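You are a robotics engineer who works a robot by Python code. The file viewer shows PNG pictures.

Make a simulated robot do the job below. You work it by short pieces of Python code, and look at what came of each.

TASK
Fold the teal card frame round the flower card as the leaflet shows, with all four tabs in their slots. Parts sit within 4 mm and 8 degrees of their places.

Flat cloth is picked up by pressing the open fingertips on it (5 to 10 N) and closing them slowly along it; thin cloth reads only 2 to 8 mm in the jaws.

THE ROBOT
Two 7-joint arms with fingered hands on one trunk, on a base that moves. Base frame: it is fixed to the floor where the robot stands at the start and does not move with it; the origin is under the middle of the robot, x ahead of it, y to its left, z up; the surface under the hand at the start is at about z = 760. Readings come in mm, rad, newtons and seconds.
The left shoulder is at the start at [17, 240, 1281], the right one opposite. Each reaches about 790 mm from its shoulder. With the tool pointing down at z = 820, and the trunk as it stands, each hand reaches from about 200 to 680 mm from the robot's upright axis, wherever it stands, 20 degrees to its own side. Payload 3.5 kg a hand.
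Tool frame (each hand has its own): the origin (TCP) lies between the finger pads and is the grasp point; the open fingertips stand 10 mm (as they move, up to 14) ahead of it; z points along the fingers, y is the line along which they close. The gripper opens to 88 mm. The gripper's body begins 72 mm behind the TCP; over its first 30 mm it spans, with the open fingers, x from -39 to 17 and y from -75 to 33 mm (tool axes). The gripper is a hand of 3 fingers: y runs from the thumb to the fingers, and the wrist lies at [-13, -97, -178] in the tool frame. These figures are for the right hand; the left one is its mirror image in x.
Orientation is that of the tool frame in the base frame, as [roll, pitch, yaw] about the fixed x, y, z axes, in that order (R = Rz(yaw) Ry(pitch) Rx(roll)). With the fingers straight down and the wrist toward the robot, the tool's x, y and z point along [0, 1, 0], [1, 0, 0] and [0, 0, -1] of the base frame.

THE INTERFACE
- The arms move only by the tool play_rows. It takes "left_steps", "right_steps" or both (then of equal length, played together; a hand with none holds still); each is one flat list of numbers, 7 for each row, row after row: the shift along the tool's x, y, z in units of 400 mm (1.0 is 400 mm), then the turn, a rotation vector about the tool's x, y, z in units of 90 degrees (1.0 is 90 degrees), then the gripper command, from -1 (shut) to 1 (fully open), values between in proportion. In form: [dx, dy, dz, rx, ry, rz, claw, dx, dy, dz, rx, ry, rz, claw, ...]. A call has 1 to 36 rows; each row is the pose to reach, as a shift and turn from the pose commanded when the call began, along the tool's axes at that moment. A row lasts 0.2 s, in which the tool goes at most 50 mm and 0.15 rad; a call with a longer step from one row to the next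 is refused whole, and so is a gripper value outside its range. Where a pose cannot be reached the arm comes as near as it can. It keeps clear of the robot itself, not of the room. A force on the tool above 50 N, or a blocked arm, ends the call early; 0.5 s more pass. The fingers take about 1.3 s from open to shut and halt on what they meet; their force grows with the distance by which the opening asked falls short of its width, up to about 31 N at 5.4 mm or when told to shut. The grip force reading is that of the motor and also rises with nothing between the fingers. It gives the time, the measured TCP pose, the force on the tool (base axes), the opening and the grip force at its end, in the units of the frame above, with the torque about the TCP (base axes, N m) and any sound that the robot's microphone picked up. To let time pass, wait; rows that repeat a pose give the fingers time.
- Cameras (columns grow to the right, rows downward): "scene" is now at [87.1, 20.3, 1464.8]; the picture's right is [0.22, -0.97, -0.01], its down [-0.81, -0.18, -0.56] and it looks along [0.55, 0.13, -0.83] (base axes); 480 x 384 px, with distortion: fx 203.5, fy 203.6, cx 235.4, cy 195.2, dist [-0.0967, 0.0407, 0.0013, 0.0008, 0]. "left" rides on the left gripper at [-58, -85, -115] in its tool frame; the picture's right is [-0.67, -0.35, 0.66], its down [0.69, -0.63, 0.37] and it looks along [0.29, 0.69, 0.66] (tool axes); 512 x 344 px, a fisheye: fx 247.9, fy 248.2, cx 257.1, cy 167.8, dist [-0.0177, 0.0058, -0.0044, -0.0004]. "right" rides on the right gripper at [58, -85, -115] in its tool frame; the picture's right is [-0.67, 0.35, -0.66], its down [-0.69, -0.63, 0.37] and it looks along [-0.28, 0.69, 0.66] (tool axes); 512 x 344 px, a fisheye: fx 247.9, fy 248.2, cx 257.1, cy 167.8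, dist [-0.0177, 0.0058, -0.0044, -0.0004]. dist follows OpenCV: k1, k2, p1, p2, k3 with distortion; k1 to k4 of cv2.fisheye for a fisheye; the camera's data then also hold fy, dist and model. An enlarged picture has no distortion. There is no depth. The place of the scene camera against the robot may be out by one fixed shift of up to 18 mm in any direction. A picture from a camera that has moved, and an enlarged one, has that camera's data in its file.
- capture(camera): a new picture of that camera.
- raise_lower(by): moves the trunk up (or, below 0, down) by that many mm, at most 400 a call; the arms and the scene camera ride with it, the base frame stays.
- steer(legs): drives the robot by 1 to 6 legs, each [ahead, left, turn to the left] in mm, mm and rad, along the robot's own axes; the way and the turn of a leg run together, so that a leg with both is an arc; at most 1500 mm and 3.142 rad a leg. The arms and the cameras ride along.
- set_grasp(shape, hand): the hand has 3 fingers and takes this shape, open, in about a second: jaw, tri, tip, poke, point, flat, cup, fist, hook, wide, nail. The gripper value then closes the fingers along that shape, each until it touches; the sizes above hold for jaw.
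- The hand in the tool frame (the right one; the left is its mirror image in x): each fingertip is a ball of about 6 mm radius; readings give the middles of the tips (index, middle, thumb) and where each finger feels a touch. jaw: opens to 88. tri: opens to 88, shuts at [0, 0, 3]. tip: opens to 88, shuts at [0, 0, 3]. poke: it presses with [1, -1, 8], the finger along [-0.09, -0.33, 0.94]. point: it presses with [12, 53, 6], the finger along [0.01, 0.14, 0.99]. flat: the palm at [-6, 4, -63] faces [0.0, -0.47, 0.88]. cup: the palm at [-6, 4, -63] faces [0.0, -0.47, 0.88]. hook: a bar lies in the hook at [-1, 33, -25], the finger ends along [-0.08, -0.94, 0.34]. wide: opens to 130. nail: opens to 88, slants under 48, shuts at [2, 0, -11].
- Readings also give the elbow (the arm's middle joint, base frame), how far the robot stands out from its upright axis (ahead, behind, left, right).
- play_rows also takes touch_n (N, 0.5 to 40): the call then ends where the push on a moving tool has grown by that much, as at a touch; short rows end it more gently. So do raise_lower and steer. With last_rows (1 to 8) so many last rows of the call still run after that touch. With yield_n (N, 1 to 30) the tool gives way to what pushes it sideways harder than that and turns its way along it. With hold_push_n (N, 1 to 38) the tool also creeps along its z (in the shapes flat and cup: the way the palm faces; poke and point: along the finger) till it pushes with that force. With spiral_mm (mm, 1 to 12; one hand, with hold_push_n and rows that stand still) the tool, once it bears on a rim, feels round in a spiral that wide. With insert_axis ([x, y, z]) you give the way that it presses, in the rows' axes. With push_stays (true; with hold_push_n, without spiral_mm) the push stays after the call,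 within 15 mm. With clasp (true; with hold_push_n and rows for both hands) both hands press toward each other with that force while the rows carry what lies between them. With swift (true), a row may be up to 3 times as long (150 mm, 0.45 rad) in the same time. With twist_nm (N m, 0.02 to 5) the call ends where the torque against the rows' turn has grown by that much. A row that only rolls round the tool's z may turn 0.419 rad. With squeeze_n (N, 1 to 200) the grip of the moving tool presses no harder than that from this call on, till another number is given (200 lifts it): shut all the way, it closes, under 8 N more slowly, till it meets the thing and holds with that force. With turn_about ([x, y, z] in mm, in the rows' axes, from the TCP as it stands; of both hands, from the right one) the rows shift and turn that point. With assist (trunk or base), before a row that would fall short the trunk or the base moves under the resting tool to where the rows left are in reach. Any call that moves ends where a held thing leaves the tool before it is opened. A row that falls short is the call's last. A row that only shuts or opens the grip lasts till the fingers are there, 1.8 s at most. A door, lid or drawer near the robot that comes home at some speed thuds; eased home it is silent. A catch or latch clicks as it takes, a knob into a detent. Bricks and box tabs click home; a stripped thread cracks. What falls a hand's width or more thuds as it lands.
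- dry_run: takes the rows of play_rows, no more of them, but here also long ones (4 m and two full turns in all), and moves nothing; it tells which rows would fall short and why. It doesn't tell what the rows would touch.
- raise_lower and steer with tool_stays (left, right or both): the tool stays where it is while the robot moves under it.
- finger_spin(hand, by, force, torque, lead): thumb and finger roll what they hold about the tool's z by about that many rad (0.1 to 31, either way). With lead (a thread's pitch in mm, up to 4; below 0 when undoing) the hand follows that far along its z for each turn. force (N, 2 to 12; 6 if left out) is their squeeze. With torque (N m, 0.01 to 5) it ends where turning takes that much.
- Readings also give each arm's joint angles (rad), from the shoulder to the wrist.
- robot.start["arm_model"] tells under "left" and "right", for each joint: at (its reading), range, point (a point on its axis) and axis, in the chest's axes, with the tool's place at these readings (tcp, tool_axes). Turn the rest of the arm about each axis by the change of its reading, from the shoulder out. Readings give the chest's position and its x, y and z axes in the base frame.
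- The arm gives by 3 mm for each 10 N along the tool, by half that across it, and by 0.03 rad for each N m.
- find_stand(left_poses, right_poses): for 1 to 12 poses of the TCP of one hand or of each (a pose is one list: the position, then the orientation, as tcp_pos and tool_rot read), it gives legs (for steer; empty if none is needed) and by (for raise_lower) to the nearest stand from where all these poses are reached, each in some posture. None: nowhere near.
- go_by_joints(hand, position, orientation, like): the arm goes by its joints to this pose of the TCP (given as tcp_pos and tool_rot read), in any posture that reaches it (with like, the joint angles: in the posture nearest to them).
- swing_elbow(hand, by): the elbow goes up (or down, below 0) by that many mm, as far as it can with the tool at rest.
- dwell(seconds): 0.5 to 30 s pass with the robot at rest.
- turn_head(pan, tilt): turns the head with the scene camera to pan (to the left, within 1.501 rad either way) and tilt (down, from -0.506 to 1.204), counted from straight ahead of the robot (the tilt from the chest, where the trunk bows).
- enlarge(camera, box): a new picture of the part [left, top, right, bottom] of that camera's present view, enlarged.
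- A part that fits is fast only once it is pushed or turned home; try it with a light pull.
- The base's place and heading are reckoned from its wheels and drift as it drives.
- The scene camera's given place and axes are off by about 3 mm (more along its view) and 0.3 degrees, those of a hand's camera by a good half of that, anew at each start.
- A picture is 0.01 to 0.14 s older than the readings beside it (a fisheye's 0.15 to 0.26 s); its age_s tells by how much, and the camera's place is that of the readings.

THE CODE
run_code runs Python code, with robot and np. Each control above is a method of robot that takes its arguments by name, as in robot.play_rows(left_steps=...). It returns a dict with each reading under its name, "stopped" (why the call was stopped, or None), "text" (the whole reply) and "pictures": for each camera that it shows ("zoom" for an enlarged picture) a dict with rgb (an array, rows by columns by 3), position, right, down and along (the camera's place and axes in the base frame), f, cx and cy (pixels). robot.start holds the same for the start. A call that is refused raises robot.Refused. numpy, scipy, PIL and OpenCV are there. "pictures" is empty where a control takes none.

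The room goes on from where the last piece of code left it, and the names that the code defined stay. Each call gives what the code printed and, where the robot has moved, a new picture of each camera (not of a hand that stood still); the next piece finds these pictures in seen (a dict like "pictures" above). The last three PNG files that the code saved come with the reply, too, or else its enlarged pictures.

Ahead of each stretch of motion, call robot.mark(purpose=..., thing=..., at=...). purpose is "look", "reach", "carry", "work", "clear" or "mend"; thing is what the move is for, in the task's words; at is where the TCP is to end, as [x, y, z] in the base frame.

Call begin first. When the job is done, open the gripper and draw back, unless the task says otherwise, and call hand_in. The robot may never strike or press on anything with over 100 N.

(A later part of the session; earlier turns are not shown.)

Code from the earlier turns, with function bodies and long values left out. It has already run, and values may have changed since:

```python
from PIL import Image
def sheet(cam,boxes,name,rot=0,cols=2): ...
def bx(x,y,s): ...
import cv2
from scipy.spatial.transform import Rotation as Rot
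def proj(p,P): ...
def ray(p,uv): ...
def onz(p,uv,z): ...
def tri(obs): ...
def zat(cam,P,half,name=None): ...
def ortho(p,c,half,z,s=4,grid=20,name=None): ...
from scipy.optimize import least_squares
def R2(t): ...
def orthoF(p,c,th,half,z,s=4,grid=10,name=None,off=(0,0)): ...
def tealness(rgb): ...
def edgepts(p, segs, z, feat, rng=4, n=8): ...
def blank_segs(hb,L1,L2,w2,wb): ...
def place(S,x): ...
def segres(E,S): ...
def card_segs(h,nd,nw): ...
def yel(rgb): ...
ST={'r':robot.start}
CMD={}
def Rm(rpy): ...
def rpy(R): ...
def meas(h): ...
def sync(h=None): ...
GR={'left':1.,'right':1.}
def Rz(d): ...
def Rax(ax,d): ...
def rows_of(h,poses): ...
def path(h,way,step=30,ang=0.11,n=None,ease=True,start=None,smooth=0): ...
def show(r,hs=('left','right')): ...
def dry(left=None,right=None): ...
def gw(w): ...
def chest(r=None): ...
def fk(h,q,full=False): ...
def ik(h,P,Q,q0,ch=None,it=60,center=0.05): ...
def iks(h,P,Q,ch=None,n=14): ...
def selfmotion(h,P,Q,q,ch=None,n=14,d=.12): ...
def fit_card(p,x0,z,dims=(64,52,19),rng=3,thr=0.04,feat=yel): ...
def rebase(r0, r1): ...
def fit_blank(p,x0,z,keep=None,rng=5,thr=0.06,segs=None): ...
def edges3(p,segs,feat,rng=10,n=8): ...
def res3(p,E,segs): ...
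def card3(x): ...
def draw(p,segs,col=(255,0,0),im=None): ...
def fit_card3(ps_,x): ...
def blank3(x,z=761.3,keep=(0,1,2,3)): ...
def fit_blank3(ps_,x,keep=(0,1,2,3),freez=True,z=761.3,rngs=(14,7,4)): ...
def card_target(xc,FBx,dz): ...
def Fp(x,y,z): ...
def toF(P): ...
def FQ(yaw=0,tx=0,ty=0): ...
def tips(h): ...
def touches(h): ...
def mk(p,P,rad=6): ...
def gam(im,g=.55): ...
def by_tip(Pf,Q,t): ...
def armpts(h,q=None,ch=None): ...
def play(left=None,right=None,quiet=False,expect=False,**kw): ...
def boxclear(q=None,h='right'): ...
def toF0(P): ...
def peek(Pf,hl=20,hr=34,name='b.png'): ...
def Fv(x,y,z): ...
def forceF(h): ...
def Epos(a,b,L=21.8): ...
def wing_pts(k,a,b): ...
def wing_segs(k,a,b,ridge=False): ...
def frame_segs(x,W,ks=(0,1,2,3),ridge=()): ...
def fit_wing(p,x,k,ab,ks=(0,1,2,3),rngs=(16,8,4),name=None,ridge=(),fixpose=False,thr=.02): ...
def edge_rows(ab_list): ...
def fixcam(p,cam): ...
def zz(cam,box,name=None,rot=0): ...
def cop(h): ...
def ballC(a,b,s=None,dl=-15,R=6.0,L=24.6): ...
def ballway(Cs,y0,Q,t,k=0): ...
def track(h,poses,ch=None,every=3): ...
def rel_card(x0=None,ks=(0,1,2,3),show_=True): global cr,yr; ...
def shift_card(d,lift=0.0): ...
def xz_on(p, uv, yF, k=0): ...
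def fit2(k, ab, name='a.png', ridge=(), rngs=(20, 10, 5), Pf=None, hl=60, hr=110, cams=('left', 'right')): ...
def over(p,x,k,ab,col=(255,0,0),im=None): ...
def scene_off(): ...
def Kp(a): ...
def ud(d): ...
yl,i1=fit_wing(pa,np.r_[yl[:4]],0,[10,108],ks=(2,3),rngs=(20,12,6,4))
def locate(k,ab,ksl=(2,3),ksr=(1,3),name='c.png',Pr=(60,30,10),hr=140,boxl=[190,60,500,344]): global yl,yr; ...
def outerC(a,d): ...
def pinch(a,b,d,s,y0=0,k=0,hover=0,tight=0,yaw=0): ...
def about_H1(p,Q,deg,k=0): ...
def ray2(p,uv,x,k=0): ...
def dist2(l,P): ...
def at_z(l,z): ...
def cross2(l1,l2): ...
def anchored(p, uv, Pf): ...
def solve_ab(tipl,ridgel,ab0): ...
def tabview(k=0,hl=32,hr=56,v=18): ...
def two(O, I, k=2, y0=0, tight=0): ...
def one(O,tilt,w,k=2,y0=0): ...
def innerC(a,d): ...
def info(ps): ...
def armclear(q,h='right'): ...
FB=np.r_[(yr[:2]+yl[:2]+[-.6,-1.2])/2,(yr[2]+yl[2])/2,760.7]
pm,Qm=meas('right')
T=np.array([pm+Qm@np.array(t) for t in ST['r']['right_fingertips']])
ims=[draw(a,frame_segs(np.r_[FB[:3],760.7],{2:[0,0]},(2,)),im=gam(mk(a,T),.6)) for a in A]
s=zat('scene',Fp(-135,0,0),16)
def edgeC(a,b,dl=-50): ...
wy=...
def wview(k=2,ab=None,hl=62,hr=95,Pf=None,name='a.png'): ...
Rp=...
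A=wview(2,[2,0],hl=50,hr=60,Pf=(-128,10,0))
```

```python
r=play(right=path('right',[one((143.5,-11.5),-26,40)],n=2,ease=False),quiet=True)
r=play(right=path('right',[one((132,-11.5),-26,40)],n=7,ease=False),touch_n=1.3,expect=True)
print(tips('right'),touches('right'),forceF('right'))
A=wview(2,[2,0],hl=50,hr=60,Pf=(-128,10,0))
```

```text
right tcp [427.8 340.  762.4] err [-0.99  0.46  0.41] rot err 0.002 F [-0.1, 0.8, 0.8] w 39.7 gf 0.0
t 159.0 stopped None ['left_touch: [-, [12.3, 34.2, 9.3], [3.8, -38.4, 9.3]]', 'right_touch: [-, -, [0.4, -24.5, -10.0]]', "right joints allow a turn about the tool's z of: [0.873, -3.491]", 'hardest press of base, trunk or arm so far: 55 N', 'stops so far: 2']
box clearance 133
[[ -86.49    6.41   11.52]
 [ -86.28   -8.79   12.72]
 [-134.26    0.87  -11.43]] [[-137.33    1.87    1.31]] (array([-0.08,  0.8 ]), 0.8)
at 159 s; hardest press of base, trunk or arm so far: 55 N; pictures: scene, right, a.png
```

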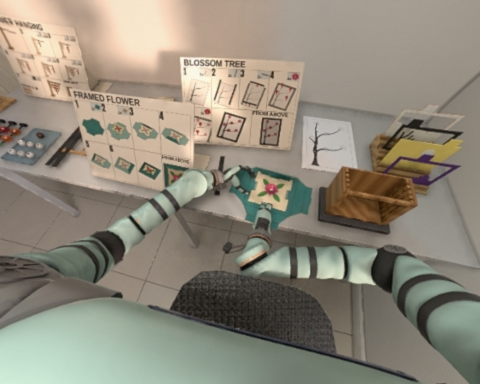

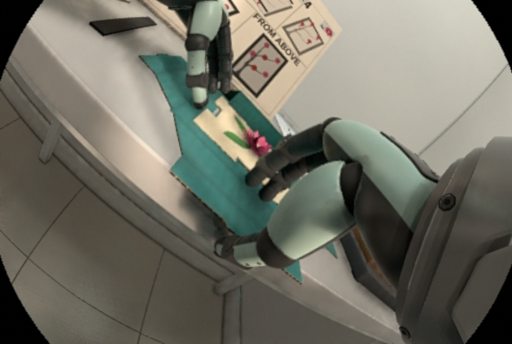

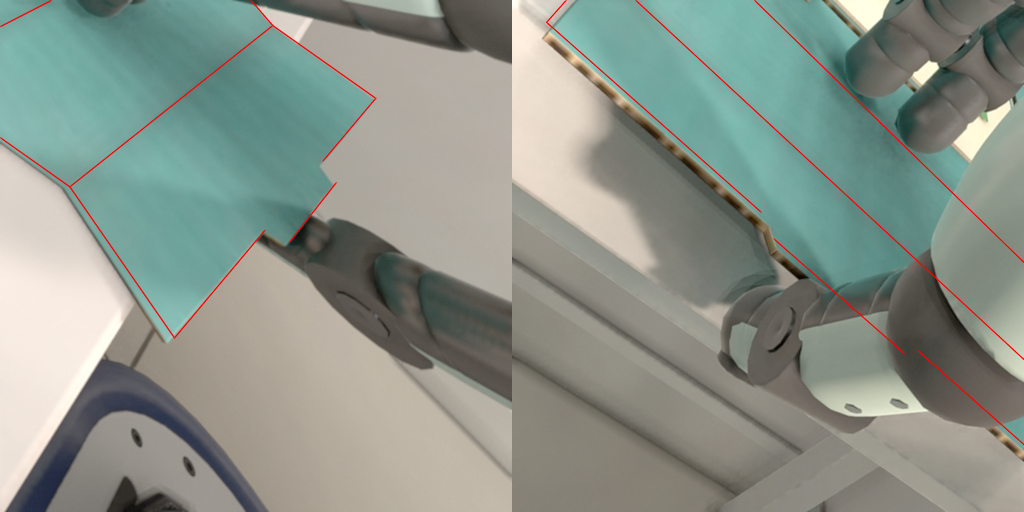

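```python
robot.mark(purpose='work',thing='near wing of the teal card frame',at=[float(v) for v in Fp(-56,0,22)])
def Tp(a,b): return Kp(a)+24.6*ud(a+b)
O0=np.array([132,-11.5]);oc=np.array([-2,0])
wy=[one(O0+Tp(a,b)-Tp(2,0),-26,40) for a,b in [(8,4),(16,7),(25,9)]]+[one(ballC(35,10,12)+oc,-22,40),one(ballC(46,11,13)+oc,-14,40),one(ballC(57,12,14)+oc,-5,40)]
r=play(right=path('right',wy,step=5,ease=False),touch_n=4.5,expect=True)
print(tips('right'),touches('right'),forceF('right'),forceF('left'),'cop',cop('left'))
A=wview(2,[57,12])
```

```text
right tcp [454.2 339.8 805.3] err [-2.31 -0.53  0.63] rot err 0.002 F [-0.5, 0.3, -1.1] w 39.9 gf 0.0
t 161.7 stopped None ['left_touch: [-, [13.6, 33.8, 9.5], [4.7, -38.0, 8.8]]', 'right_touch: [-, -, [0.0, -20.9, -1.0]]', "right joints allow a turn about the tool's z of: [0.873, -3.665]", 'hardest press of base, trunk or arm so far: 55 N', 'stops so far: 2']
box clearance 90
[[ -58.67    5.43   45.17]
 [ -59.85  -10.27   44.83]
 [-110.57   -0.35   41.7 ]] [[-105.44    0.54   45.07]] (array([-0.49,  0.31]), -1.1) (array([0.11, 0.3 ]), 11.4) cop [-19.68  70.08   1.3 ]
at 162 s; hardest press of base, trunk or arm so far: 55 N; pictures: scene, right, a.png
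```

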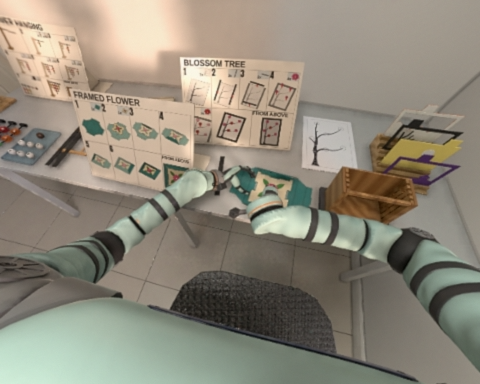

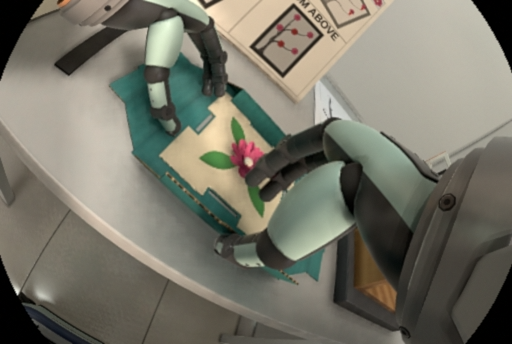

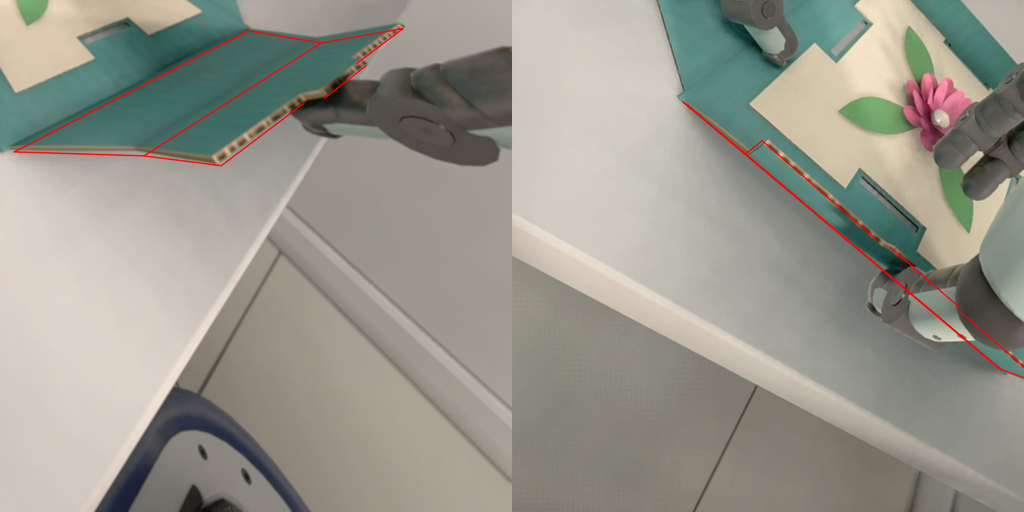

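```python
S2=[(36,14,16,15,0),(33,35,16,15,.5),(30,57,15.5,15,1),(27,80,15,15,1),(25,104,14,15,1)]
K2=[two(ballC(a,b,s)+[-.7,0],innerC(a,d)+[-.7,0],tight=t) for a,b,s,d,t in S2];info(K2)
def stepped(h,keys,n=3,start=None):
    rows=[];st=start or (*CMD[h],GR[h])
    for x in keys:
        ang=Rot.from_matrix(st[1].T@x[1]).magnitude();m=max(n,int(np.ceil(ang/.1)))
        seg=path(h,[x],n=m,ease=False,start=st)
        rows+=[(p,Q,st[2] if i<(m-1)//2+ (1 if m>2 else 0) else x[2]) for i,(p,Q,g) in enumerate(seg)];st=x
    return rows
mid=one(ballC(45,8,15)+oc,8,33)
rows=path('right',[mid,K2[0]],step=6,ang=.08,ease=False);rows+=stepped('right',K2[1:],n=2,start=K2[0]);print(len(rows))
track('right',rows,every=5);d=dry(right=rows)
```

```text
[-105.61    1.     25.84] tilt 20 w 21.4
    [-104.56    1.     26.81] tilt 28 w 19.6
    [-102.75    1.     26.89] tilt 35 w 16.1
    [-100.52    1.     26.07] tilt 43 w 12.1
    [-97.96   1.    24.4 ] tilt 50 w 7.0
14
right 0 [-85.92   1.    41.25] err 0.0 m 0.70 box 85 elbow [-185.02 -298.97  221.49] [ 0.9   0.34 -1.27  1.81  0.87 -2.04  2.28]
right 5 [-105.61    1.     25.84] err 0.0 m 0.74 box 68 elbow [-181.34 -295.39  225.43] [ 0.91  0.33 -1.15  1.69  1.21 -1.97  2.12]
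right 10 [-101.63    1.     26.48] err 0.0 m 0.69 box 43 elbow [-171.72 -277.9   236.81] [ 0.97  0.29 -1.04  1.43  1.56 -1.96  1.91]
right 13 [-97.96   1.    24.4 ] err 0.0 m 0.63 box 32 elbow [-168.15 -257.76  243.1 ] [ 1.    0.23 -0.99  1.2   1.73 -2.    1.78]
every row is in reach
right fingertips at the last pose, as now bent (base frame): [[454.0, 346.0, 762.0], [454.0, 331.0, 763.0], [422.0, 340.0, 803.0]]
at 162 s; hardest press of base, trunk or arm so far: 55 N; pictures: scene
```

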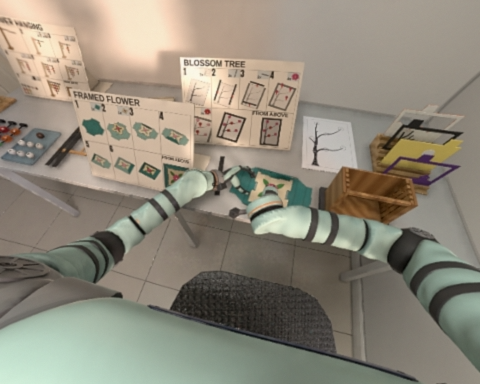

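```python
r=play(right=rows[:8],squeeze_n=12,touch_n=7,expect=True)
print(tips('right'),touches('right'),forceF('right'),toF(r['right_elbow']))
A=wview(2,[33,35])
print(track('right',rows[8:],every=9))
```

```text
right tcp [434.  340.3 788.4] err [-0.17  0.61  2.19] rot err 0.005 F [0.9, 0.6, 2.9] w 19.0 gf 10.9
t 163.9 stopped None ['left_touch: [-, [12.8, 33.6, 9.6], [4.1, -37.7, 8.9]]', 'right_touch: [[8.3, 10.6, 8.0], [-4.6, 11.0, 8.5], [1.3, -3.8, -2.1]]', "right joints allow a turn about the tool's z of: [1.396, -2.443]", 'hardest press of base, trunk or arm so far: 55 N', 'stops so far: 2']
box clearance 59
[[ -95.39    7.52   22.46]
 [ -94.6    -7.78   21.56]
 [-112.06    2.4    33.29]] [[ -99.01    9.93   17.02]
 [ -98.89   -2.97   16.37]
 [-107.11    2.9    32.62]] (array([0.92, 0.57]), 2.9) [-176.89 -292.36  226.6 ]
right 0 [-103.66    1.     26.85] err 0.0 m 0.71 box 52 elbow [-175.86 -286.76  231.1 ] [ 0.94  0.31 -1.07  1.55  1.42 -1.96  1.99]
right 5 [-97.96   1.    24.4 ] err 0.0 m 0.63 box 32 elbow [-168.71 -257.52  241.86] [ 1.    0.23 -0.99  1.2   1.73 -2.01  1.78]
31.65078258639801
at 164 s; hardest press of base, trunk or arm so far: 55 N; pictures: scene, right, a.png
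```

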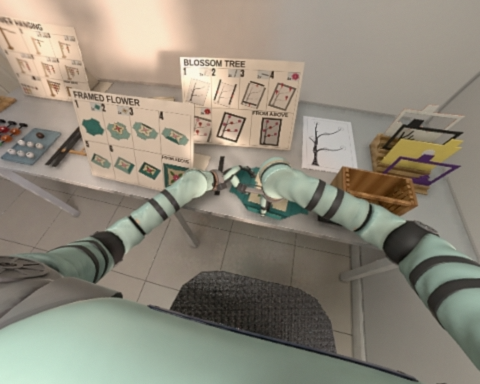

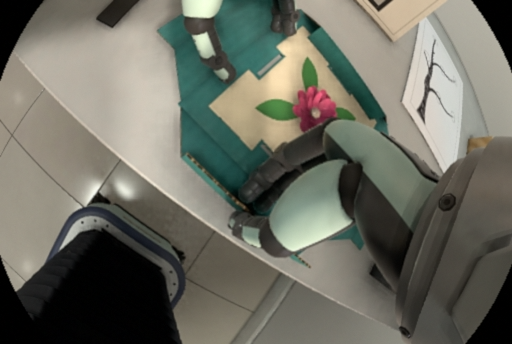

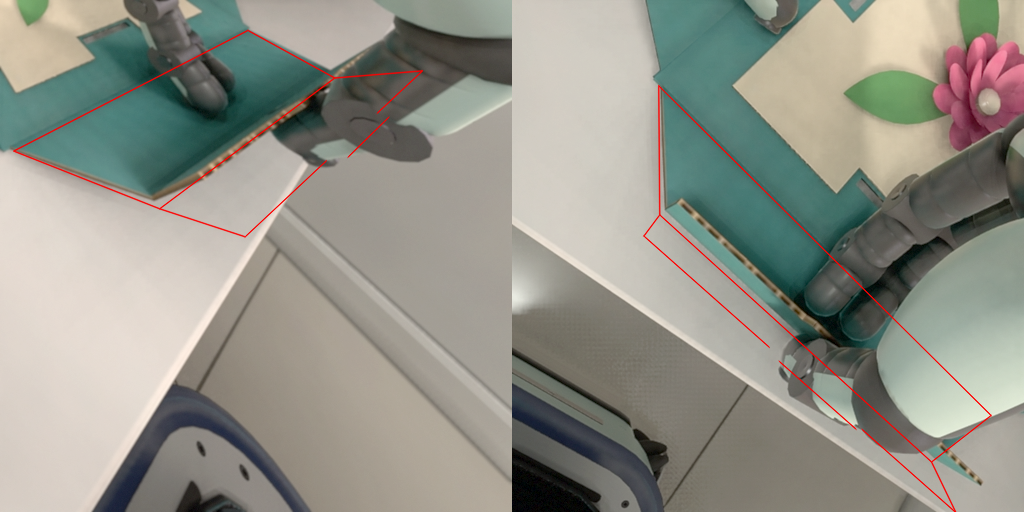

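```python
def ab_from(p,obs,k,ab0,v=-53.3,x=None):
    # obs: dict of picked pixels: 'H' (base corner), 'K' knee corner, 'E' edge corner, all at the wing's end v
    x=np.r_[FB[:3],760.4] if x is None else x
    def P3(y,name):
        f,H1,H2,E,T=wing_pts(k,*y[:2]);q={'H':f(H1,np.sign(v)*77.5),'K':f(H2,v),'E':f(E,v)}[name]
        return Rz(np.degrees(x[2]))@q+np.r_[x[:2],x[3]]
    def f(y): return np.concatenate([proj(p,P3(y,n))[0]+y[2:4]-np.array(uv) for n,uv in obs.items()]+[y[2:4]*(.02 if 'H' in obs else 1)])
    so=least_squares(f,np.r_[ab0,0,0]);print('H1 %.1f H2 %.1f'%tuple(so.x[:2]),'shift',so.x[2:],'res',so.fun[:-2]);return so.x[:2]
ab_from(A[0],{'H':(16,150),'K':(152,198),'E':(206,178)},2,[37,70])
ab_from(A[1],{'H':(660-512,86),'K':(667-512,209),'E':(681-512,201)},2,[37,70])
```

```text
H1 38.4 H2 49.9 shift [-1.57  0.26] res [-4.31  0.84  3.85 -0.42  0.47 -0.42]
H1 38.0 H2 52.3 shift [1.58 0.48] res [-0.15 -0.17  0.14  0.15  0.02  0.02]
at 164 s; hardest press of base, trunk or arm so far: 55 N; pictures: none, as the robot has not moved
```

```python
def mid_pose(M,tilt,g,k=2,y0=0):
    Q=FQ(0,ty=tilt);sg=1 if k==0 else -1
    return (Fp(sg*M[0],y0,M[1])-Q@np.array([-1,0,3.]),Q,g)
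p,Q=CMD['right'];print(toF(p+Q@[-1,0,3]))
keys=[mid_pose((102.3,25.5),36,gw(14)),mid_pose((101,25.3),44,gw(9)),mid_pose((99.6,25),52,gw(4))]
rows=stepped('right',keys,n=2);print(track('right',rows,every=9))
r=play(right=rows,squeeze_n=9,touch_n=7,expect=True)
print(tips('right'),touches('right'),forceF('right'),toF(r['right_elbow']))
A=wview(2,[36,100])
```

```text
[-105.96    0.     24.15]
right 0 [-102.55    1.     27.37] err 0.0 m 0.71 box 52 elbow [-175.31 -286.25  231.76] [ 0.94  0.31 -1.07  1.54  1.43 -1.96  1.99]
right 5 [-97.24   1.    26.85] err 0.0 m 0.62 box 31 elbow [-167.33 -254.31  244.18] [ 1.01  0.22 -0.98  1.17  1.77 -2.02  1.77]
31.447900003672544
right tcp [440.3 339.8 786.9] err [-1.19 -0.1   0.65] rot err 0.005 F [-1.1, 0.4, 2.3] w 7.9 gf 9.0
t 165.8 stopped None ['left_touch: [-, [13.3, 33.6, 9.6], [4.0, -36.5, 8.8]]', 'right_touch: [[5.2, 0.8, 1.6], [-9.1, 9.2, 6.8], [0.6, -1.8, 1.3]]', "right joints allow a turn about the tool's z of: [0.873, -1.745]", 'hardest press of base, trunk or arm so far: 55 N', 'stops so far: 2']
box clearance 32
[[ -96.87    6.25   22.4 ]
 [ -95.98   -8.15   20.89]
 [-102.88    2.22   31.77]] [[ -99.21    6.14   25.9 ]
 [ -98.16   -8.13   16.04]
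 [-100.56    1.53   28.13]] (array([-1.09,  0.43]), 2.3) [-165.8  -257.66  244.  ]
at 166 s; hardest press of base, trunk or arm so far: 55 N; pictures: scene, right, a.png
```

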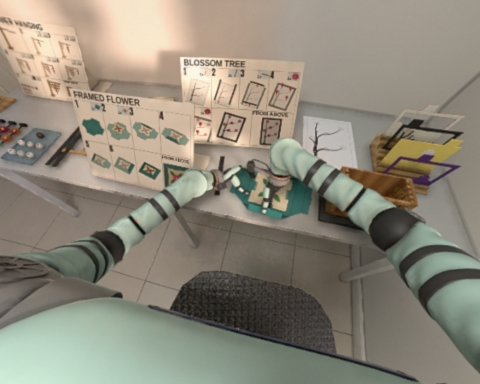

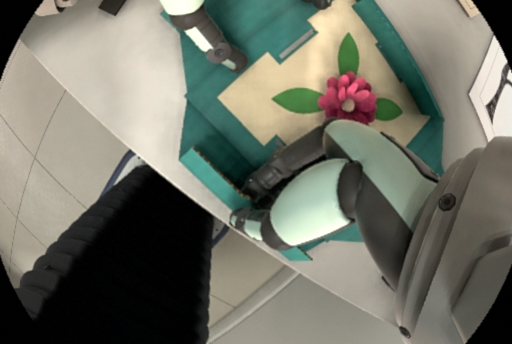

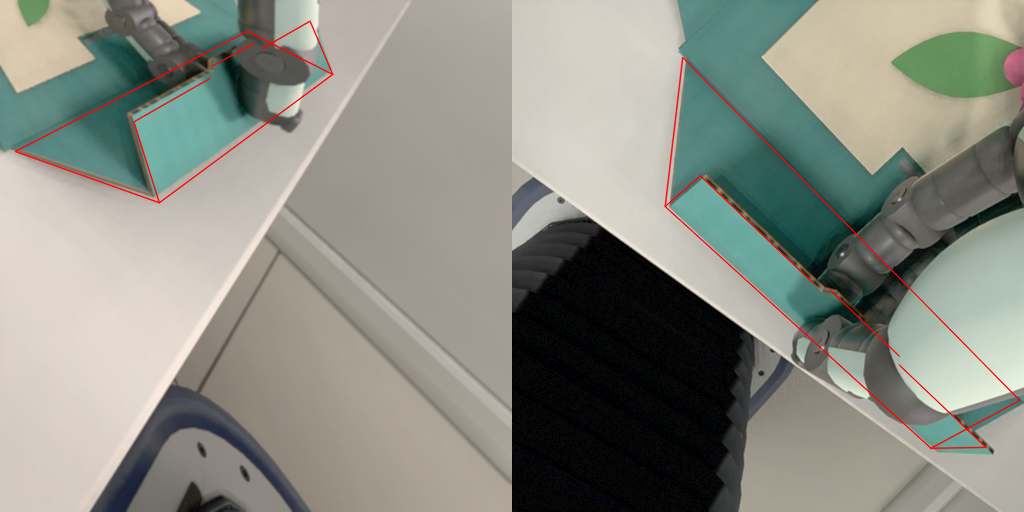

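```python
k1=[two((109,37),(94,24.5)),two((121,38),(87,28)),two((124,22),(73,32)),one((112,10.5),-22,40)]
rows=path('right',k1,step=9,ang=.12,ease=False,smooth=.4);print(len(rows));info(k1)
r=play(right=rows,squeeze_n=8)
print(tips('right'),touches('right'),forceF('right'))
A=wview(2,[38,68],name='b.png')
```

```text
11
    [-99.58   1.    33.05] tilt 40 w 7.5
    [-103.15    1.     35.88] tilt 16 w 23.4
    [-99.08   1.    29.94] tilt -11 w 40.0
    [-89.02   1.    23.02] tilt -22 w 40.0
right tcp [448.3 340.8 784.1] err [-1.41  0.66  1.68] rot err 0.005 F [-0.5, 0.2, -0.8] w 38.9 gf 0.0
t 168.8 stopped None ['left_touch: [-, [11.7, 33.1, 9.6], [4.4, -38.0, 9.0]]', "right joints allow a turn about the tool's z of: [0.873, -3.665]", 'hardest press of base, trunk or arm so far: 55 N', 'stops so far: 2']
box clearance 110
[[ -65.56    6.8    32.38]
 [ -65.78   -6.8    31.86]
 [-112.93    1.61   13.75]] [] (array([-0.49,  0.21]), -0.8)
at 169 s; hardest press of base, trunk or arm so far: 55 N; pictures: scene, right, b.png
```

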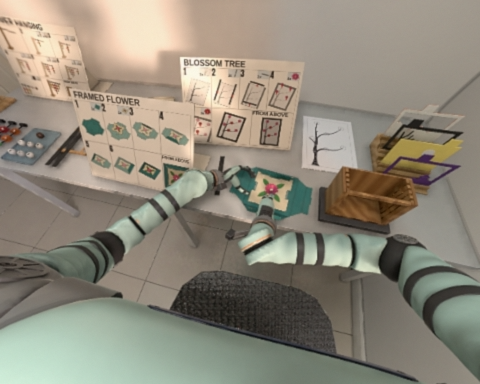

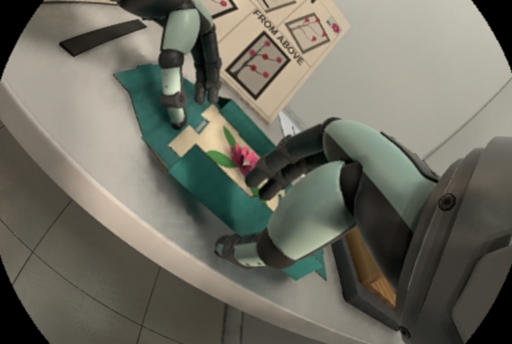

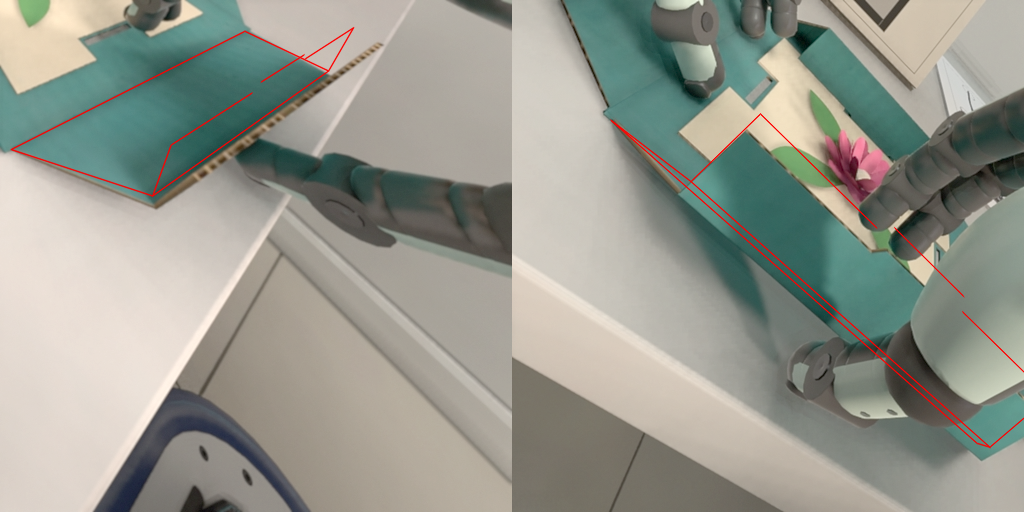

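```python
ab_from(A[1],{'H':(613-512,121),'K':(681-512,194),'E':(750-512,134)},2,[35,55])
a2=[zz('left',[330,250,430,344]),zat('right',Fp(-100,55,20),40)]
Image.fromarray(np.hstack([cv2.resize(gam(a['rgb'],.65),(512,a['rgb'].shape[0]*512//a['rgb'].shape[1]))[:480] for a in a2])).save('a.png')
print([a['rgb'].shape for a in a2])
```

```text
H1 32.1 H2 61.5 shift [3.28 1.99] res [ 0.93  0.94  1.18  0.8  -2.11 -1.74]
[(512, 512, 3), (512, 512, 3)]
at 169 s; hardest press of base, trunk or arm so far: 55 N; pictures: a.png
```

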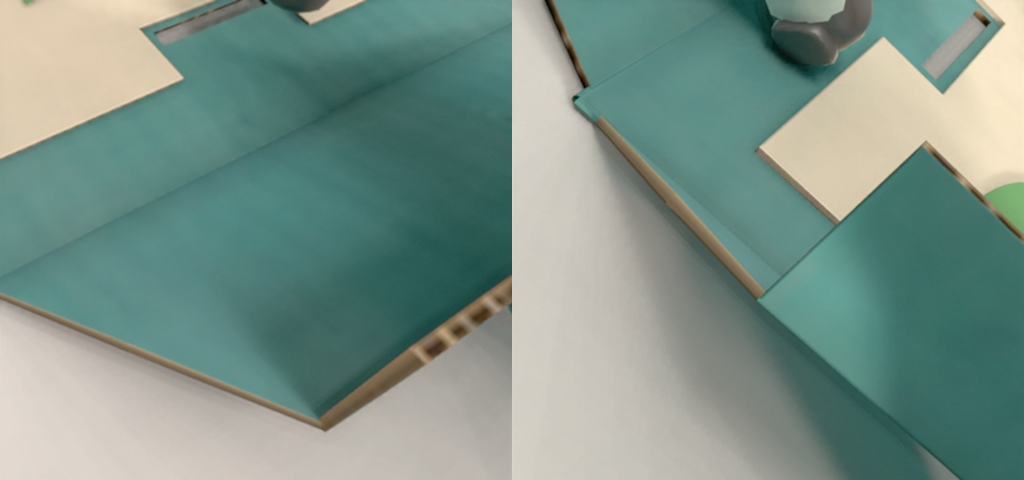

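```python
oc=np.array([-1.2,-1.2])
wy=[one(outerC(a,d)+oc,t,40) for a,d,t in [(33,5,-23),(45,6,-23),(60,6.5,-24),(75,7,-25),(90,7.5,-27),(100,8,-28),(109,8,-30)]]
rows=path('right',wy,step=4.5,ease=False);print(track('right',rows,every=20))
r=play(right=rows,touch_n=6,expect=True)
print(tips('right'),touches('right'),forceF('right'),forceF('left'),'cop',cop('left'))
A=wview(2,[108,62],Pf=(-68,30,22),hl=55,hr=85)
```

```text
right 0 [-84.93   1.    22.75] err 0.0 m 0.48 box 106 elbow [-198.03 -289.38  206.98] [ 0.88  0.3  -1.52  1.75  0.46 -2.1   2.52]
right 9 [-55.54   1.    41.99] err 0.0 m 0.46 box 94 elbow [-187.59 -287.22  217.8 ] [ 0.93  0.31 -1.54  1.72  0.39 -2.1   2.54]
94.20278851209457
right tcp [482.3 341.5 802.9] err [-0.87  0.41  1.51] rot err 0.005 F [-1.9, -0.2, -0.2] w 40.0 gf 0.0
t 171.3 stopped None ['left_touch: [-, [12.1, 34.7, 10.3], [3.6, -37.1, 9.1]]', 'right_touch: [-, -, [0.4, -22.4, 5.9]]', "right joints allow a turn about the tool's z of: [0.873, -3.491]", 'hardest press of base, trunk or arm so far: 55 N', 'stops so far: 2']
box clearance 96
[[-32.8    6.48  54.44]
 [-32.95  -7.12  53.82]
 [-78.98   1.72  28.21]] [[-72.88   1.92  27.23]] (array([-1.9 , -0.15]), -0.2) (array([0.51, 0.49]), 10.6) cop [-10.25  71.19   1.3 ]
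at 171 s; hardest press of base, trunk or arm so far: 55 N; pictures: scene, right, a.png
```

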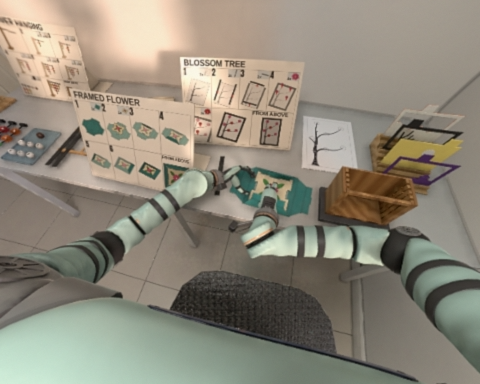

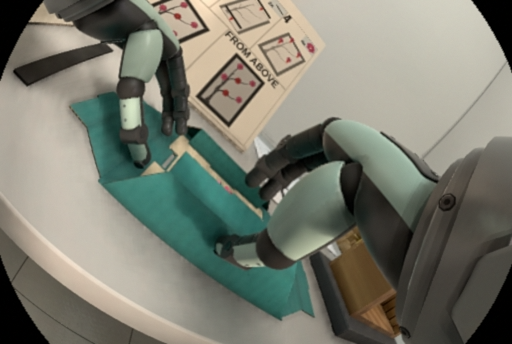

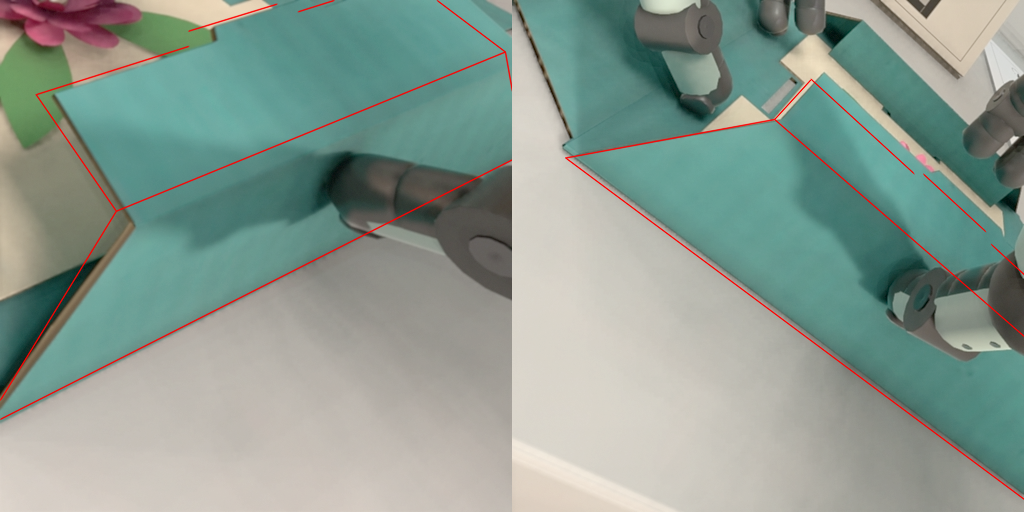

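```python
oc=np.array([-1,-1.3])
def ridge(a,b,d,s,hover=0,k=2,w=None):
    x=two(outerC(a,d)+oc,ballC(a,b,s,R=6+hover)+oc,k=k)
    return x if w is None else (x[0],x[1],gw(w))
S0=ridge(105,58,8,14.5,2);S1=ridge(106,85,8,14,w=(S0[2]+1)*44);info([S0,S1])
rows=path('right',[S0],n=6,ease=False);print(track('right',rows,every=20))
r=play(right=rows,squeeze_n=3,touch_n=6,expect=True)
print(tips('right'),touches('right'),forceF('right'))
A=wview(2,[105,60],Pf=(-62,35,22),hl=55,hr=85)
```

```text
[-70.77   1.    37.83] tilt -43 w 15.1
    [-67.51   1.    34.  ] tilt -22 w 15.1
right 0 [-58.08   1.    41.29] err 0.0 m 0.44 box 98 elbow [-190.75 -285.59  214.7 ] [ 0.92  0.3  -1.56  1.71  0.35 -2.12  2.57]
right 5 [-70.77   1.    37.83] err 0.0 m 0.32 box 119 elbow [-209.11 -277.32  196.82] [ 0.86  0.25 -1.64  1.63  0.18 -2.23  2.68]
97.89768380963062
right tcp [466.9 341.5 798.4] err [-1.04  0.85  1.17] rot err 0.002 F [-1.9, 0.2, 1.2] w 23.3 gf 2.2
t 173.6 stopped None ['left_touch: [-, [12.8, 33.3, 10.1], [4.3, -36.5, 8.8]]', 'right_touch: [[6.9, 16.5, 9.3], [-12.3, 16.4, 9.1], [0.0, -12.7, 5.5]]', "right joints allow a turn about the tool's z of: [0.698, -2.443]", 'hardest press of base, trunk or arm so far: 55 N', 'stops so far: 2']
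box clearance 124
[[-58.77   6.69  47.91]
 [-56.96  -7.41  48.77]
 [-83.03   1.77  26.28]] [[-53.4    8.79  43.49]
 [-53.59 -10.41  43.57]
 [-77.3    1.87  26.3 ]] (array([-1.89,  0.25]), 1.2)
at 174 s; hardest press of base, trunk or arm so far: 55 N; pictures: scene, right, a.png
```

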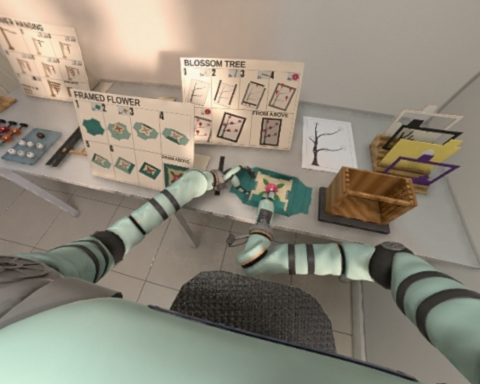

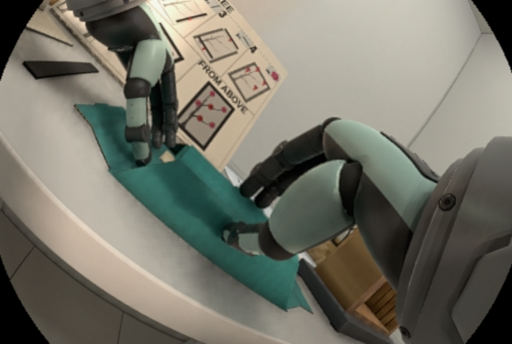

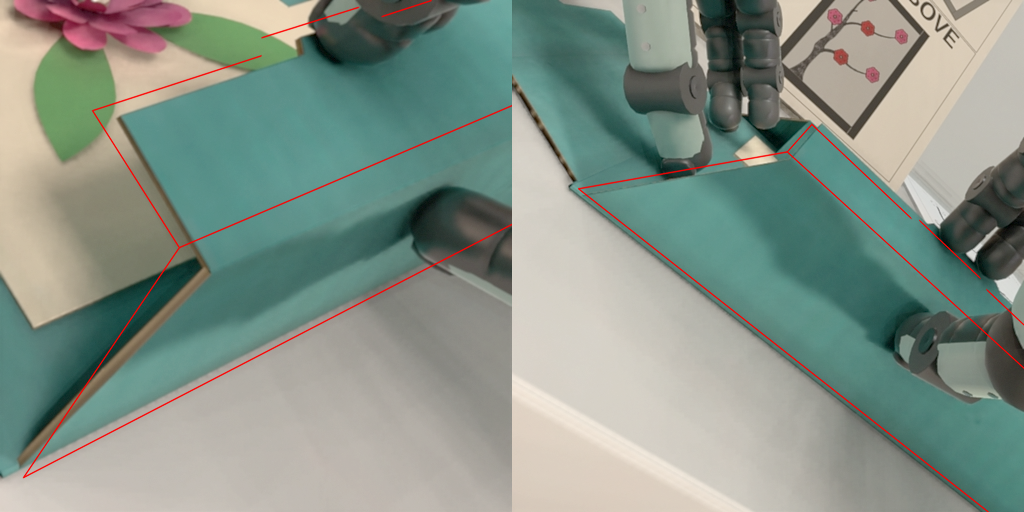

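```python
p,Q=CMD['right'];print(toF(p+Q@[-1,0,3]),tips('right').mean(0))
keys=[mid_pose((69,34.6),-41,gw(17)),mid_pose((68.6,32.7),-33,gw(17))]
r=play(right=[(p,Q,gw(17)),keys[0],keys[0]]+path('right',[keys[1]],n=2,ease=False,start=keys[0]),squeeze_n=5,touch_n=6,expect=True)
print(tips('right'),touches('right'),forceF('right'))
A=wview(2,[105,72],Pf=(-62,35,22),hl=55,hr=85)
```

```text
[-68.73   0.    35.64] [-66.25   0.35  40.99]
right tcp [467.6 341.6 795.2] err [-0.88  0.93  0.58] rot err 0.005 F [-2.4, -1.3, 3.1] w 22.5 gf 4.8
t 175.1 stopped None ['left_touch: [-, [13.8, 33.9, 9.0], [3.9, -36.6, 10.2]]', 'right_touch: [[6.8, 16.1, 9.1], [-12.1, 16.4, 8.7], [-0.1, -10.6, 4.5]]', "right joints allow a turn about the tool's z of: [0.873, -3.142]", 'hardest press of base, trunk or arm so far: 55 N', 'stops so far: 2']
box clearance 116
[[-56.71   6.82  42.25]
 [-54.73  -7.27  42.81]
 [-82.46   1.29  25.22]] [[-52.66   8.83  36.9 ]
 [-52.55 -10.07  37.43]
 [-77.54   1.81  26.26]] (array([-2.44, -1.23]), 3.1)
at 175 s; hardest press of base, trunk or arm so far: 55 N; pictures: scene, right, left, a.png
```

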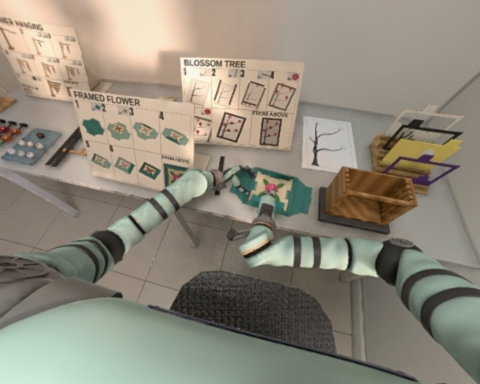

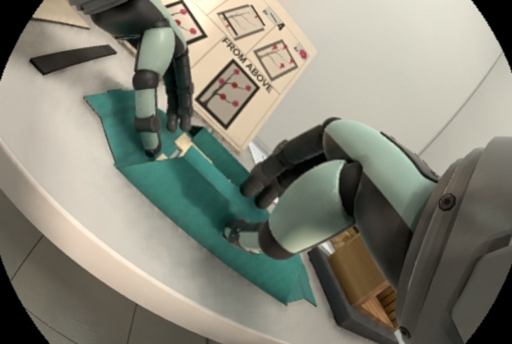

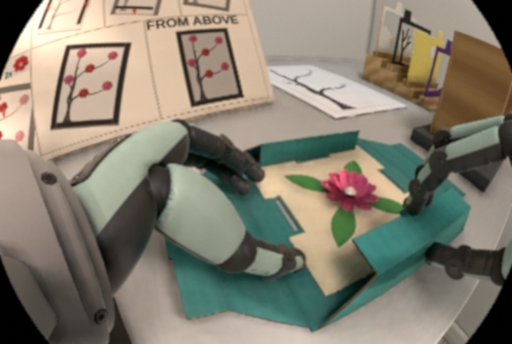

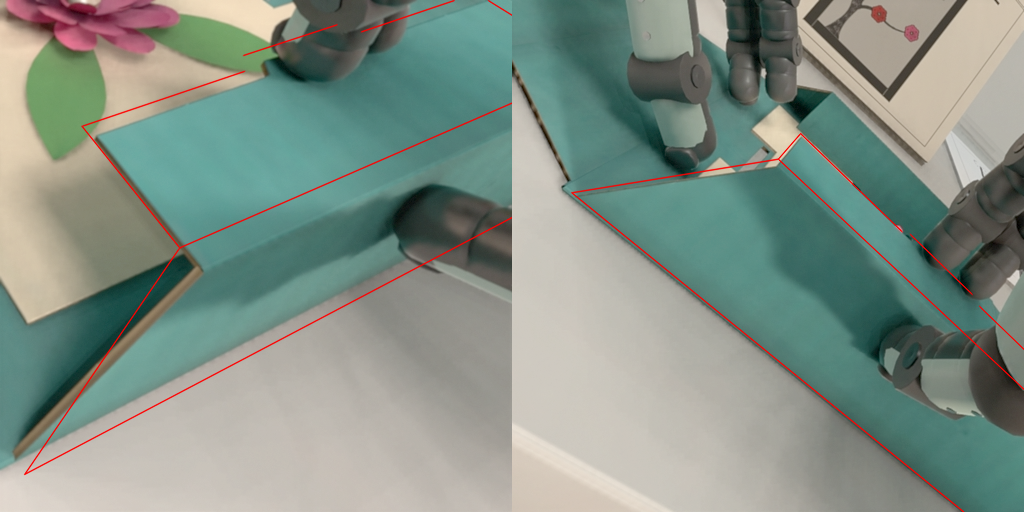

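```python
def relocate_left(keep=(1,3),ref=None):
    pa=zz('left',[150,90,505,344])
    y,im=fit_wing(pa,np.r_[yl[:4]],0,[135,135],ks=keep,rngs=(14,8,4));return y,im
y1,im=relocate_left();Image.fromarray(im).save('c.png')
print('was',yl[:4])
ab_from(A[0],{'H':(17,456),'K':(200,268),'E':(97,136)},2,[100,76])
ab_from(A[1],{'H':(568-512,186),'K':(777-512,165),'E':(800-512,135)},2,[100,76])
```

```text
fit [541.63 343.4 ] deg 1.46 z 761.0 H1 135.0 H2 135.0 med 0.14 n 81
was [539.73 342.54   0.02 760.6 ]
H1 95.5 H2 82.6 shift [ -9.88 -15.02] res [-2.57  2.91  3.7  -2.31 -1.13 -0.59]
H1 91.4 H2 84.7 shift [ 0.84 -2.8 ] res [ 4.23  3.57 -3.13 -2.42 -1.1  -1.16]
at 175 s; hardest press of base, trunk or arm so far: 55 N; pictures: c.png
```

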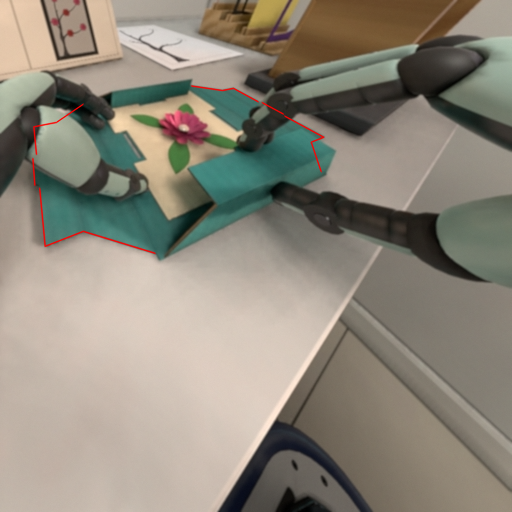

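```python
FB[:2]+=[2,.8];yl=y1
print(tips('right'))
def oneO(O,tilt,sep,g):
    t=np.radians(tilt);M=np.array(O)+np.array([-np.cos(t),-np.sin(t)])*sep/2;return mid_pose(M,tilt,g)
oc=np.array([-1.3,-1.0])
keys=[oneO(outerC(96,9.5)+oc,-39,31,gw(17)),oneO(outerC(103,9)+oc,-43,30,gw(17)),oneO(outerC(110,8.5)+oc,-43,28,gw(13)),oneO(outerC(116,8)+oc,-41,26,gw(13))]
info(keys)
r=play(right=stepped('right',keys,n=2),squeeze_n=6,touch_n=6,expect=True)
print(tips('right'),touches('right'),forceF('right'))
A=wview(2,[116,62],Pf=(-58,35,22),hl=55,hr=85)
```

```text
[[-58.73   6.08  42.25]
 [-56.76  -8.01  42.81]
 [-84.48   0.55  25.22]]
    [-72.57   1.    37.  ] tilt -39 w 17.0
    [-70.59   1.    38.12] tilt -43 w 17.0
    [-67.97   1.    37.82] tilt -43 w 13.0
    [-65.35   1.    36.91] tilt -41 w 13.0
right tcp [473.5 341.7 796.9] err [-1.87  0.09  0.59] rot err 0.006 F [-3.6, 0.3, 5.0] w 21.7 gf 4.6
t 177.2 stopped None ['left_touch: [-, [12.9, 33.4, 9.8], [3.8, -37.2, 8.1]]', 'right_touch: [[7.8, 18.3, 10.0], [-12.0, 17.0, 8.5], [-2.4, -16.6, 9.2]]', "right joints allow a turn about the tool's z of: [0.873, -2.618]", 'hardest press of base, trunk or arm so far: 55 N', 'stops so far: 2']
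box clearance 119
[[-51.82   5.75  45.55]
 [-52.63  -7.56  46.46]
 [-78.83  -0.02  24.02]] [[-46.85   8.98  41.94]
 [-48.76 -10.83  42.12]
 [-73.75  -1.18  19.67]] (array([-3.59,  0.4 ]), 5.0)
at 177 s; hardest press of base, trunk or arm so far: 55 N; pictures: scene, right, left, a.png
```

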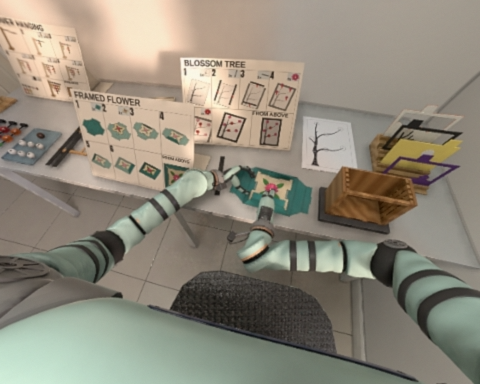

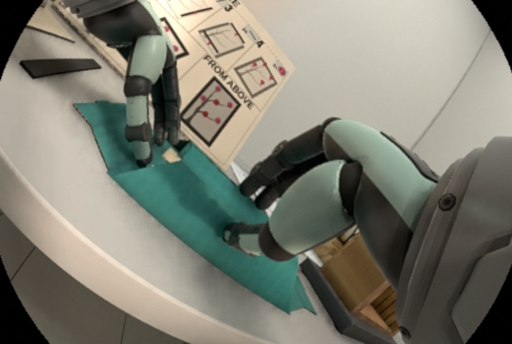

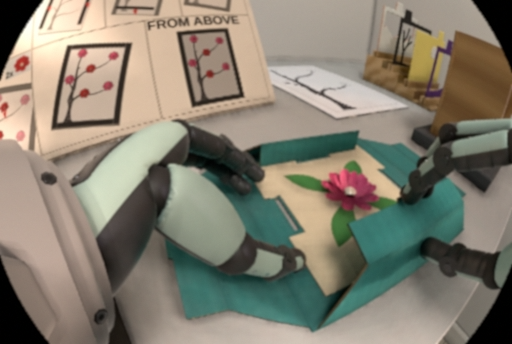

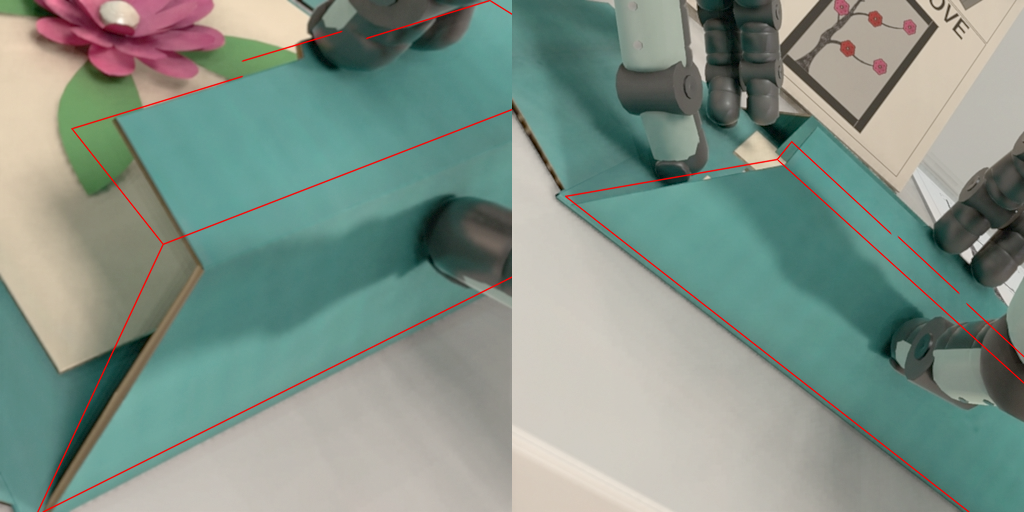

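```python
import inspect
np.set_printoptions(precision=1,suppress=True)
print(tips('right'));print(touches('right'));print(forceF('right'));print(tips('left'),touches('left'),forceF('left'))
info([(*CMD['right'],GR['right'])]);info([(*meas('right'),GR['right'])])
print(ST['r']['text'])
A=wview(2,hl=55,hr=85,Pf=(-70,0,30),name='a.png')
c=robot.capture(camera='scene')['pictures']['scene']
s=zat('scene',Fp(0,0,0),70,'b.png')
print(toF(A[0]['position']),toF(A[1]['position']))
```

```text
[[-51.8   5.7  45.5]
 [-52.6  -7.6  46.5]
 [-78.8  -0.   24. ]]
[[-46.8   9.   41.9]
 [-48.8 -10.8  42.1]
 [-73.8  -1.2  19.7]]
(array([-3.6,  0.4]), 5.0)
[[ 25.2  67.5  18.2]
 [ 26.8  77.4   7.6]
 [-41.7  71.9   9.4]] [[ 27.2  74.8   1.1]
 [-43.9  70.5   1.9]] (array([ 0.2, -0. ]), 12.0)
    [-65.3   1.   36.9] tilt -41 w 13.0
    [-67.2   1.1  37.5] tilt -41 w 13.0
clock: 177.2
left_tcp_pos: [530.9, 416.2, 773.2]
left_tool_rot: [2.985, 0.852, 1.476]
left_contact_force: [0.2, 0.0, 12.0]
left_still pressing with: 12
left_ft_torque: [-0.01, 0.13, 0.03]
left_gripper_width: 55.8
left_grasp_force: 0.0
left_shape: jaw
left_fingertips: [[-4.9, 33.2, 4.1], [9.7, 33.7, 3.6], [-0.8, -34.2, 2.3]]
left_touch: [-, [12.9, 33.4, 9.8], [3.8, -37.2, 8.1]]
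left_joint angles: [0.379, 0.475, -0.527, 1.485, 1.332, -0.585, 0.428]
left_elbow: [153.6, 651.0, 919.5]
right_tcp_pos: [473.5, 341.7, 796.9]
right_tool_rot: [2.429, -0.005, 1.602]
right_contact_force: [-3.6, 0.3, 5.0]
right_ft_torque: [-0.07, 0.21, -0.04]
right_gripper_width: 21.7
right_grasp_force: 4.6
right_shape: jaw
right_fingertips: [[4.6, 16.9, 4.0], [-8.7, 16.9, 2.7], [-1.2, -17.6, 2.6]]
right_touch: [[7.8, 18.3, 10.0], [-12.0, 17.0, 8.5], [-2.4, -16.6, 9.2]]
right_joint angles: [0.836, 0.265, -1.59, 1.651, 0.145, -2.166, 2.602]
right_elbow: [336.9, 53.5, 952.2]
right joints allow a turn about the tool's z of: [0.873, -2.618]
trunk travel left (down, up): [-255.0, 199.0]
robot x, y, heading: [46.0, 279.4, 0.136]
stands out: [560.0, 247.0, 433.0, 321.0]
chest position: [49.9, 278.1, 1181.1]
chest axes: [[0.9852, 0.1354, -0.1055], [-0.1362, 0.9907, -0.0006], [0.1045, 0.0149, 0.9944]]
head pan, tilt: [0.223, 0.948]
hardest press of base, trunk or arm so far: 55 N
stops so far: 2
[-103.1  123.6  124.7] [-209.1   57.8   68. ]
at 177 s; hardest press of base, trunk or arm so far: 55 N; pictures: a.png, b.png
```

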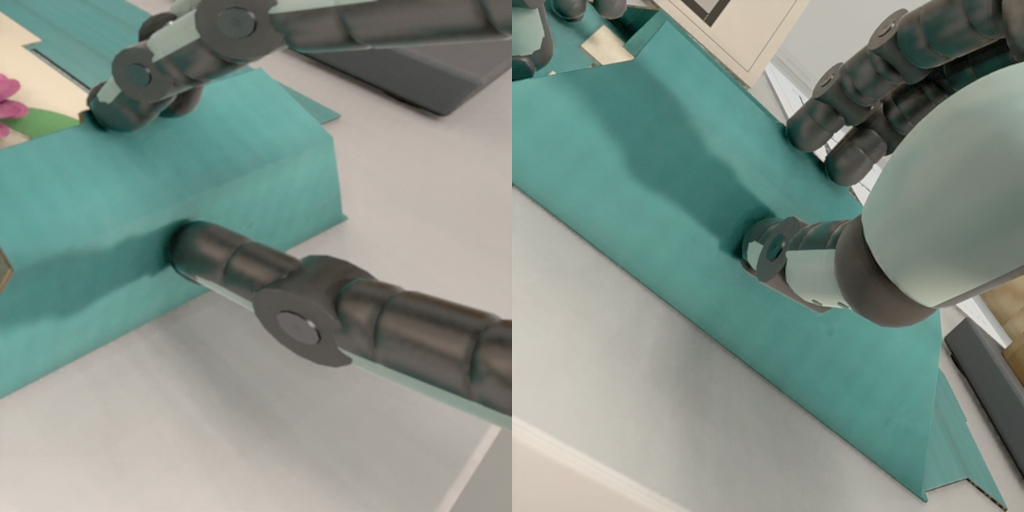

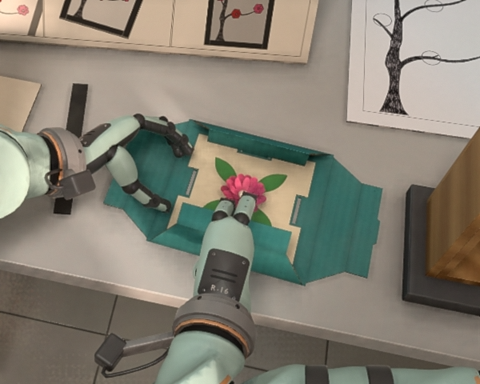

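```python
A=peek((-50,0,42),hl=22,hr=34,name='a.png')
B=zat('left',Fp(-65,-53,25),40,'b.png')
fit2(2,[106,58],name='c.png',Pf=(-70,0,25),hl=70,hr=120)
print(Kp(106),Tp(106,58))
```

```text
left H1 105.7 H2 48.2 med 0.49 n 41
right H1 114.4 H2 43.8 med 0.58 n 43
[70.6 33.5] [46.9 40.3]
at 177 s; hardest press of base, trunk or arm so far: 55 N; pictures: a.png, b.png, c.png
```

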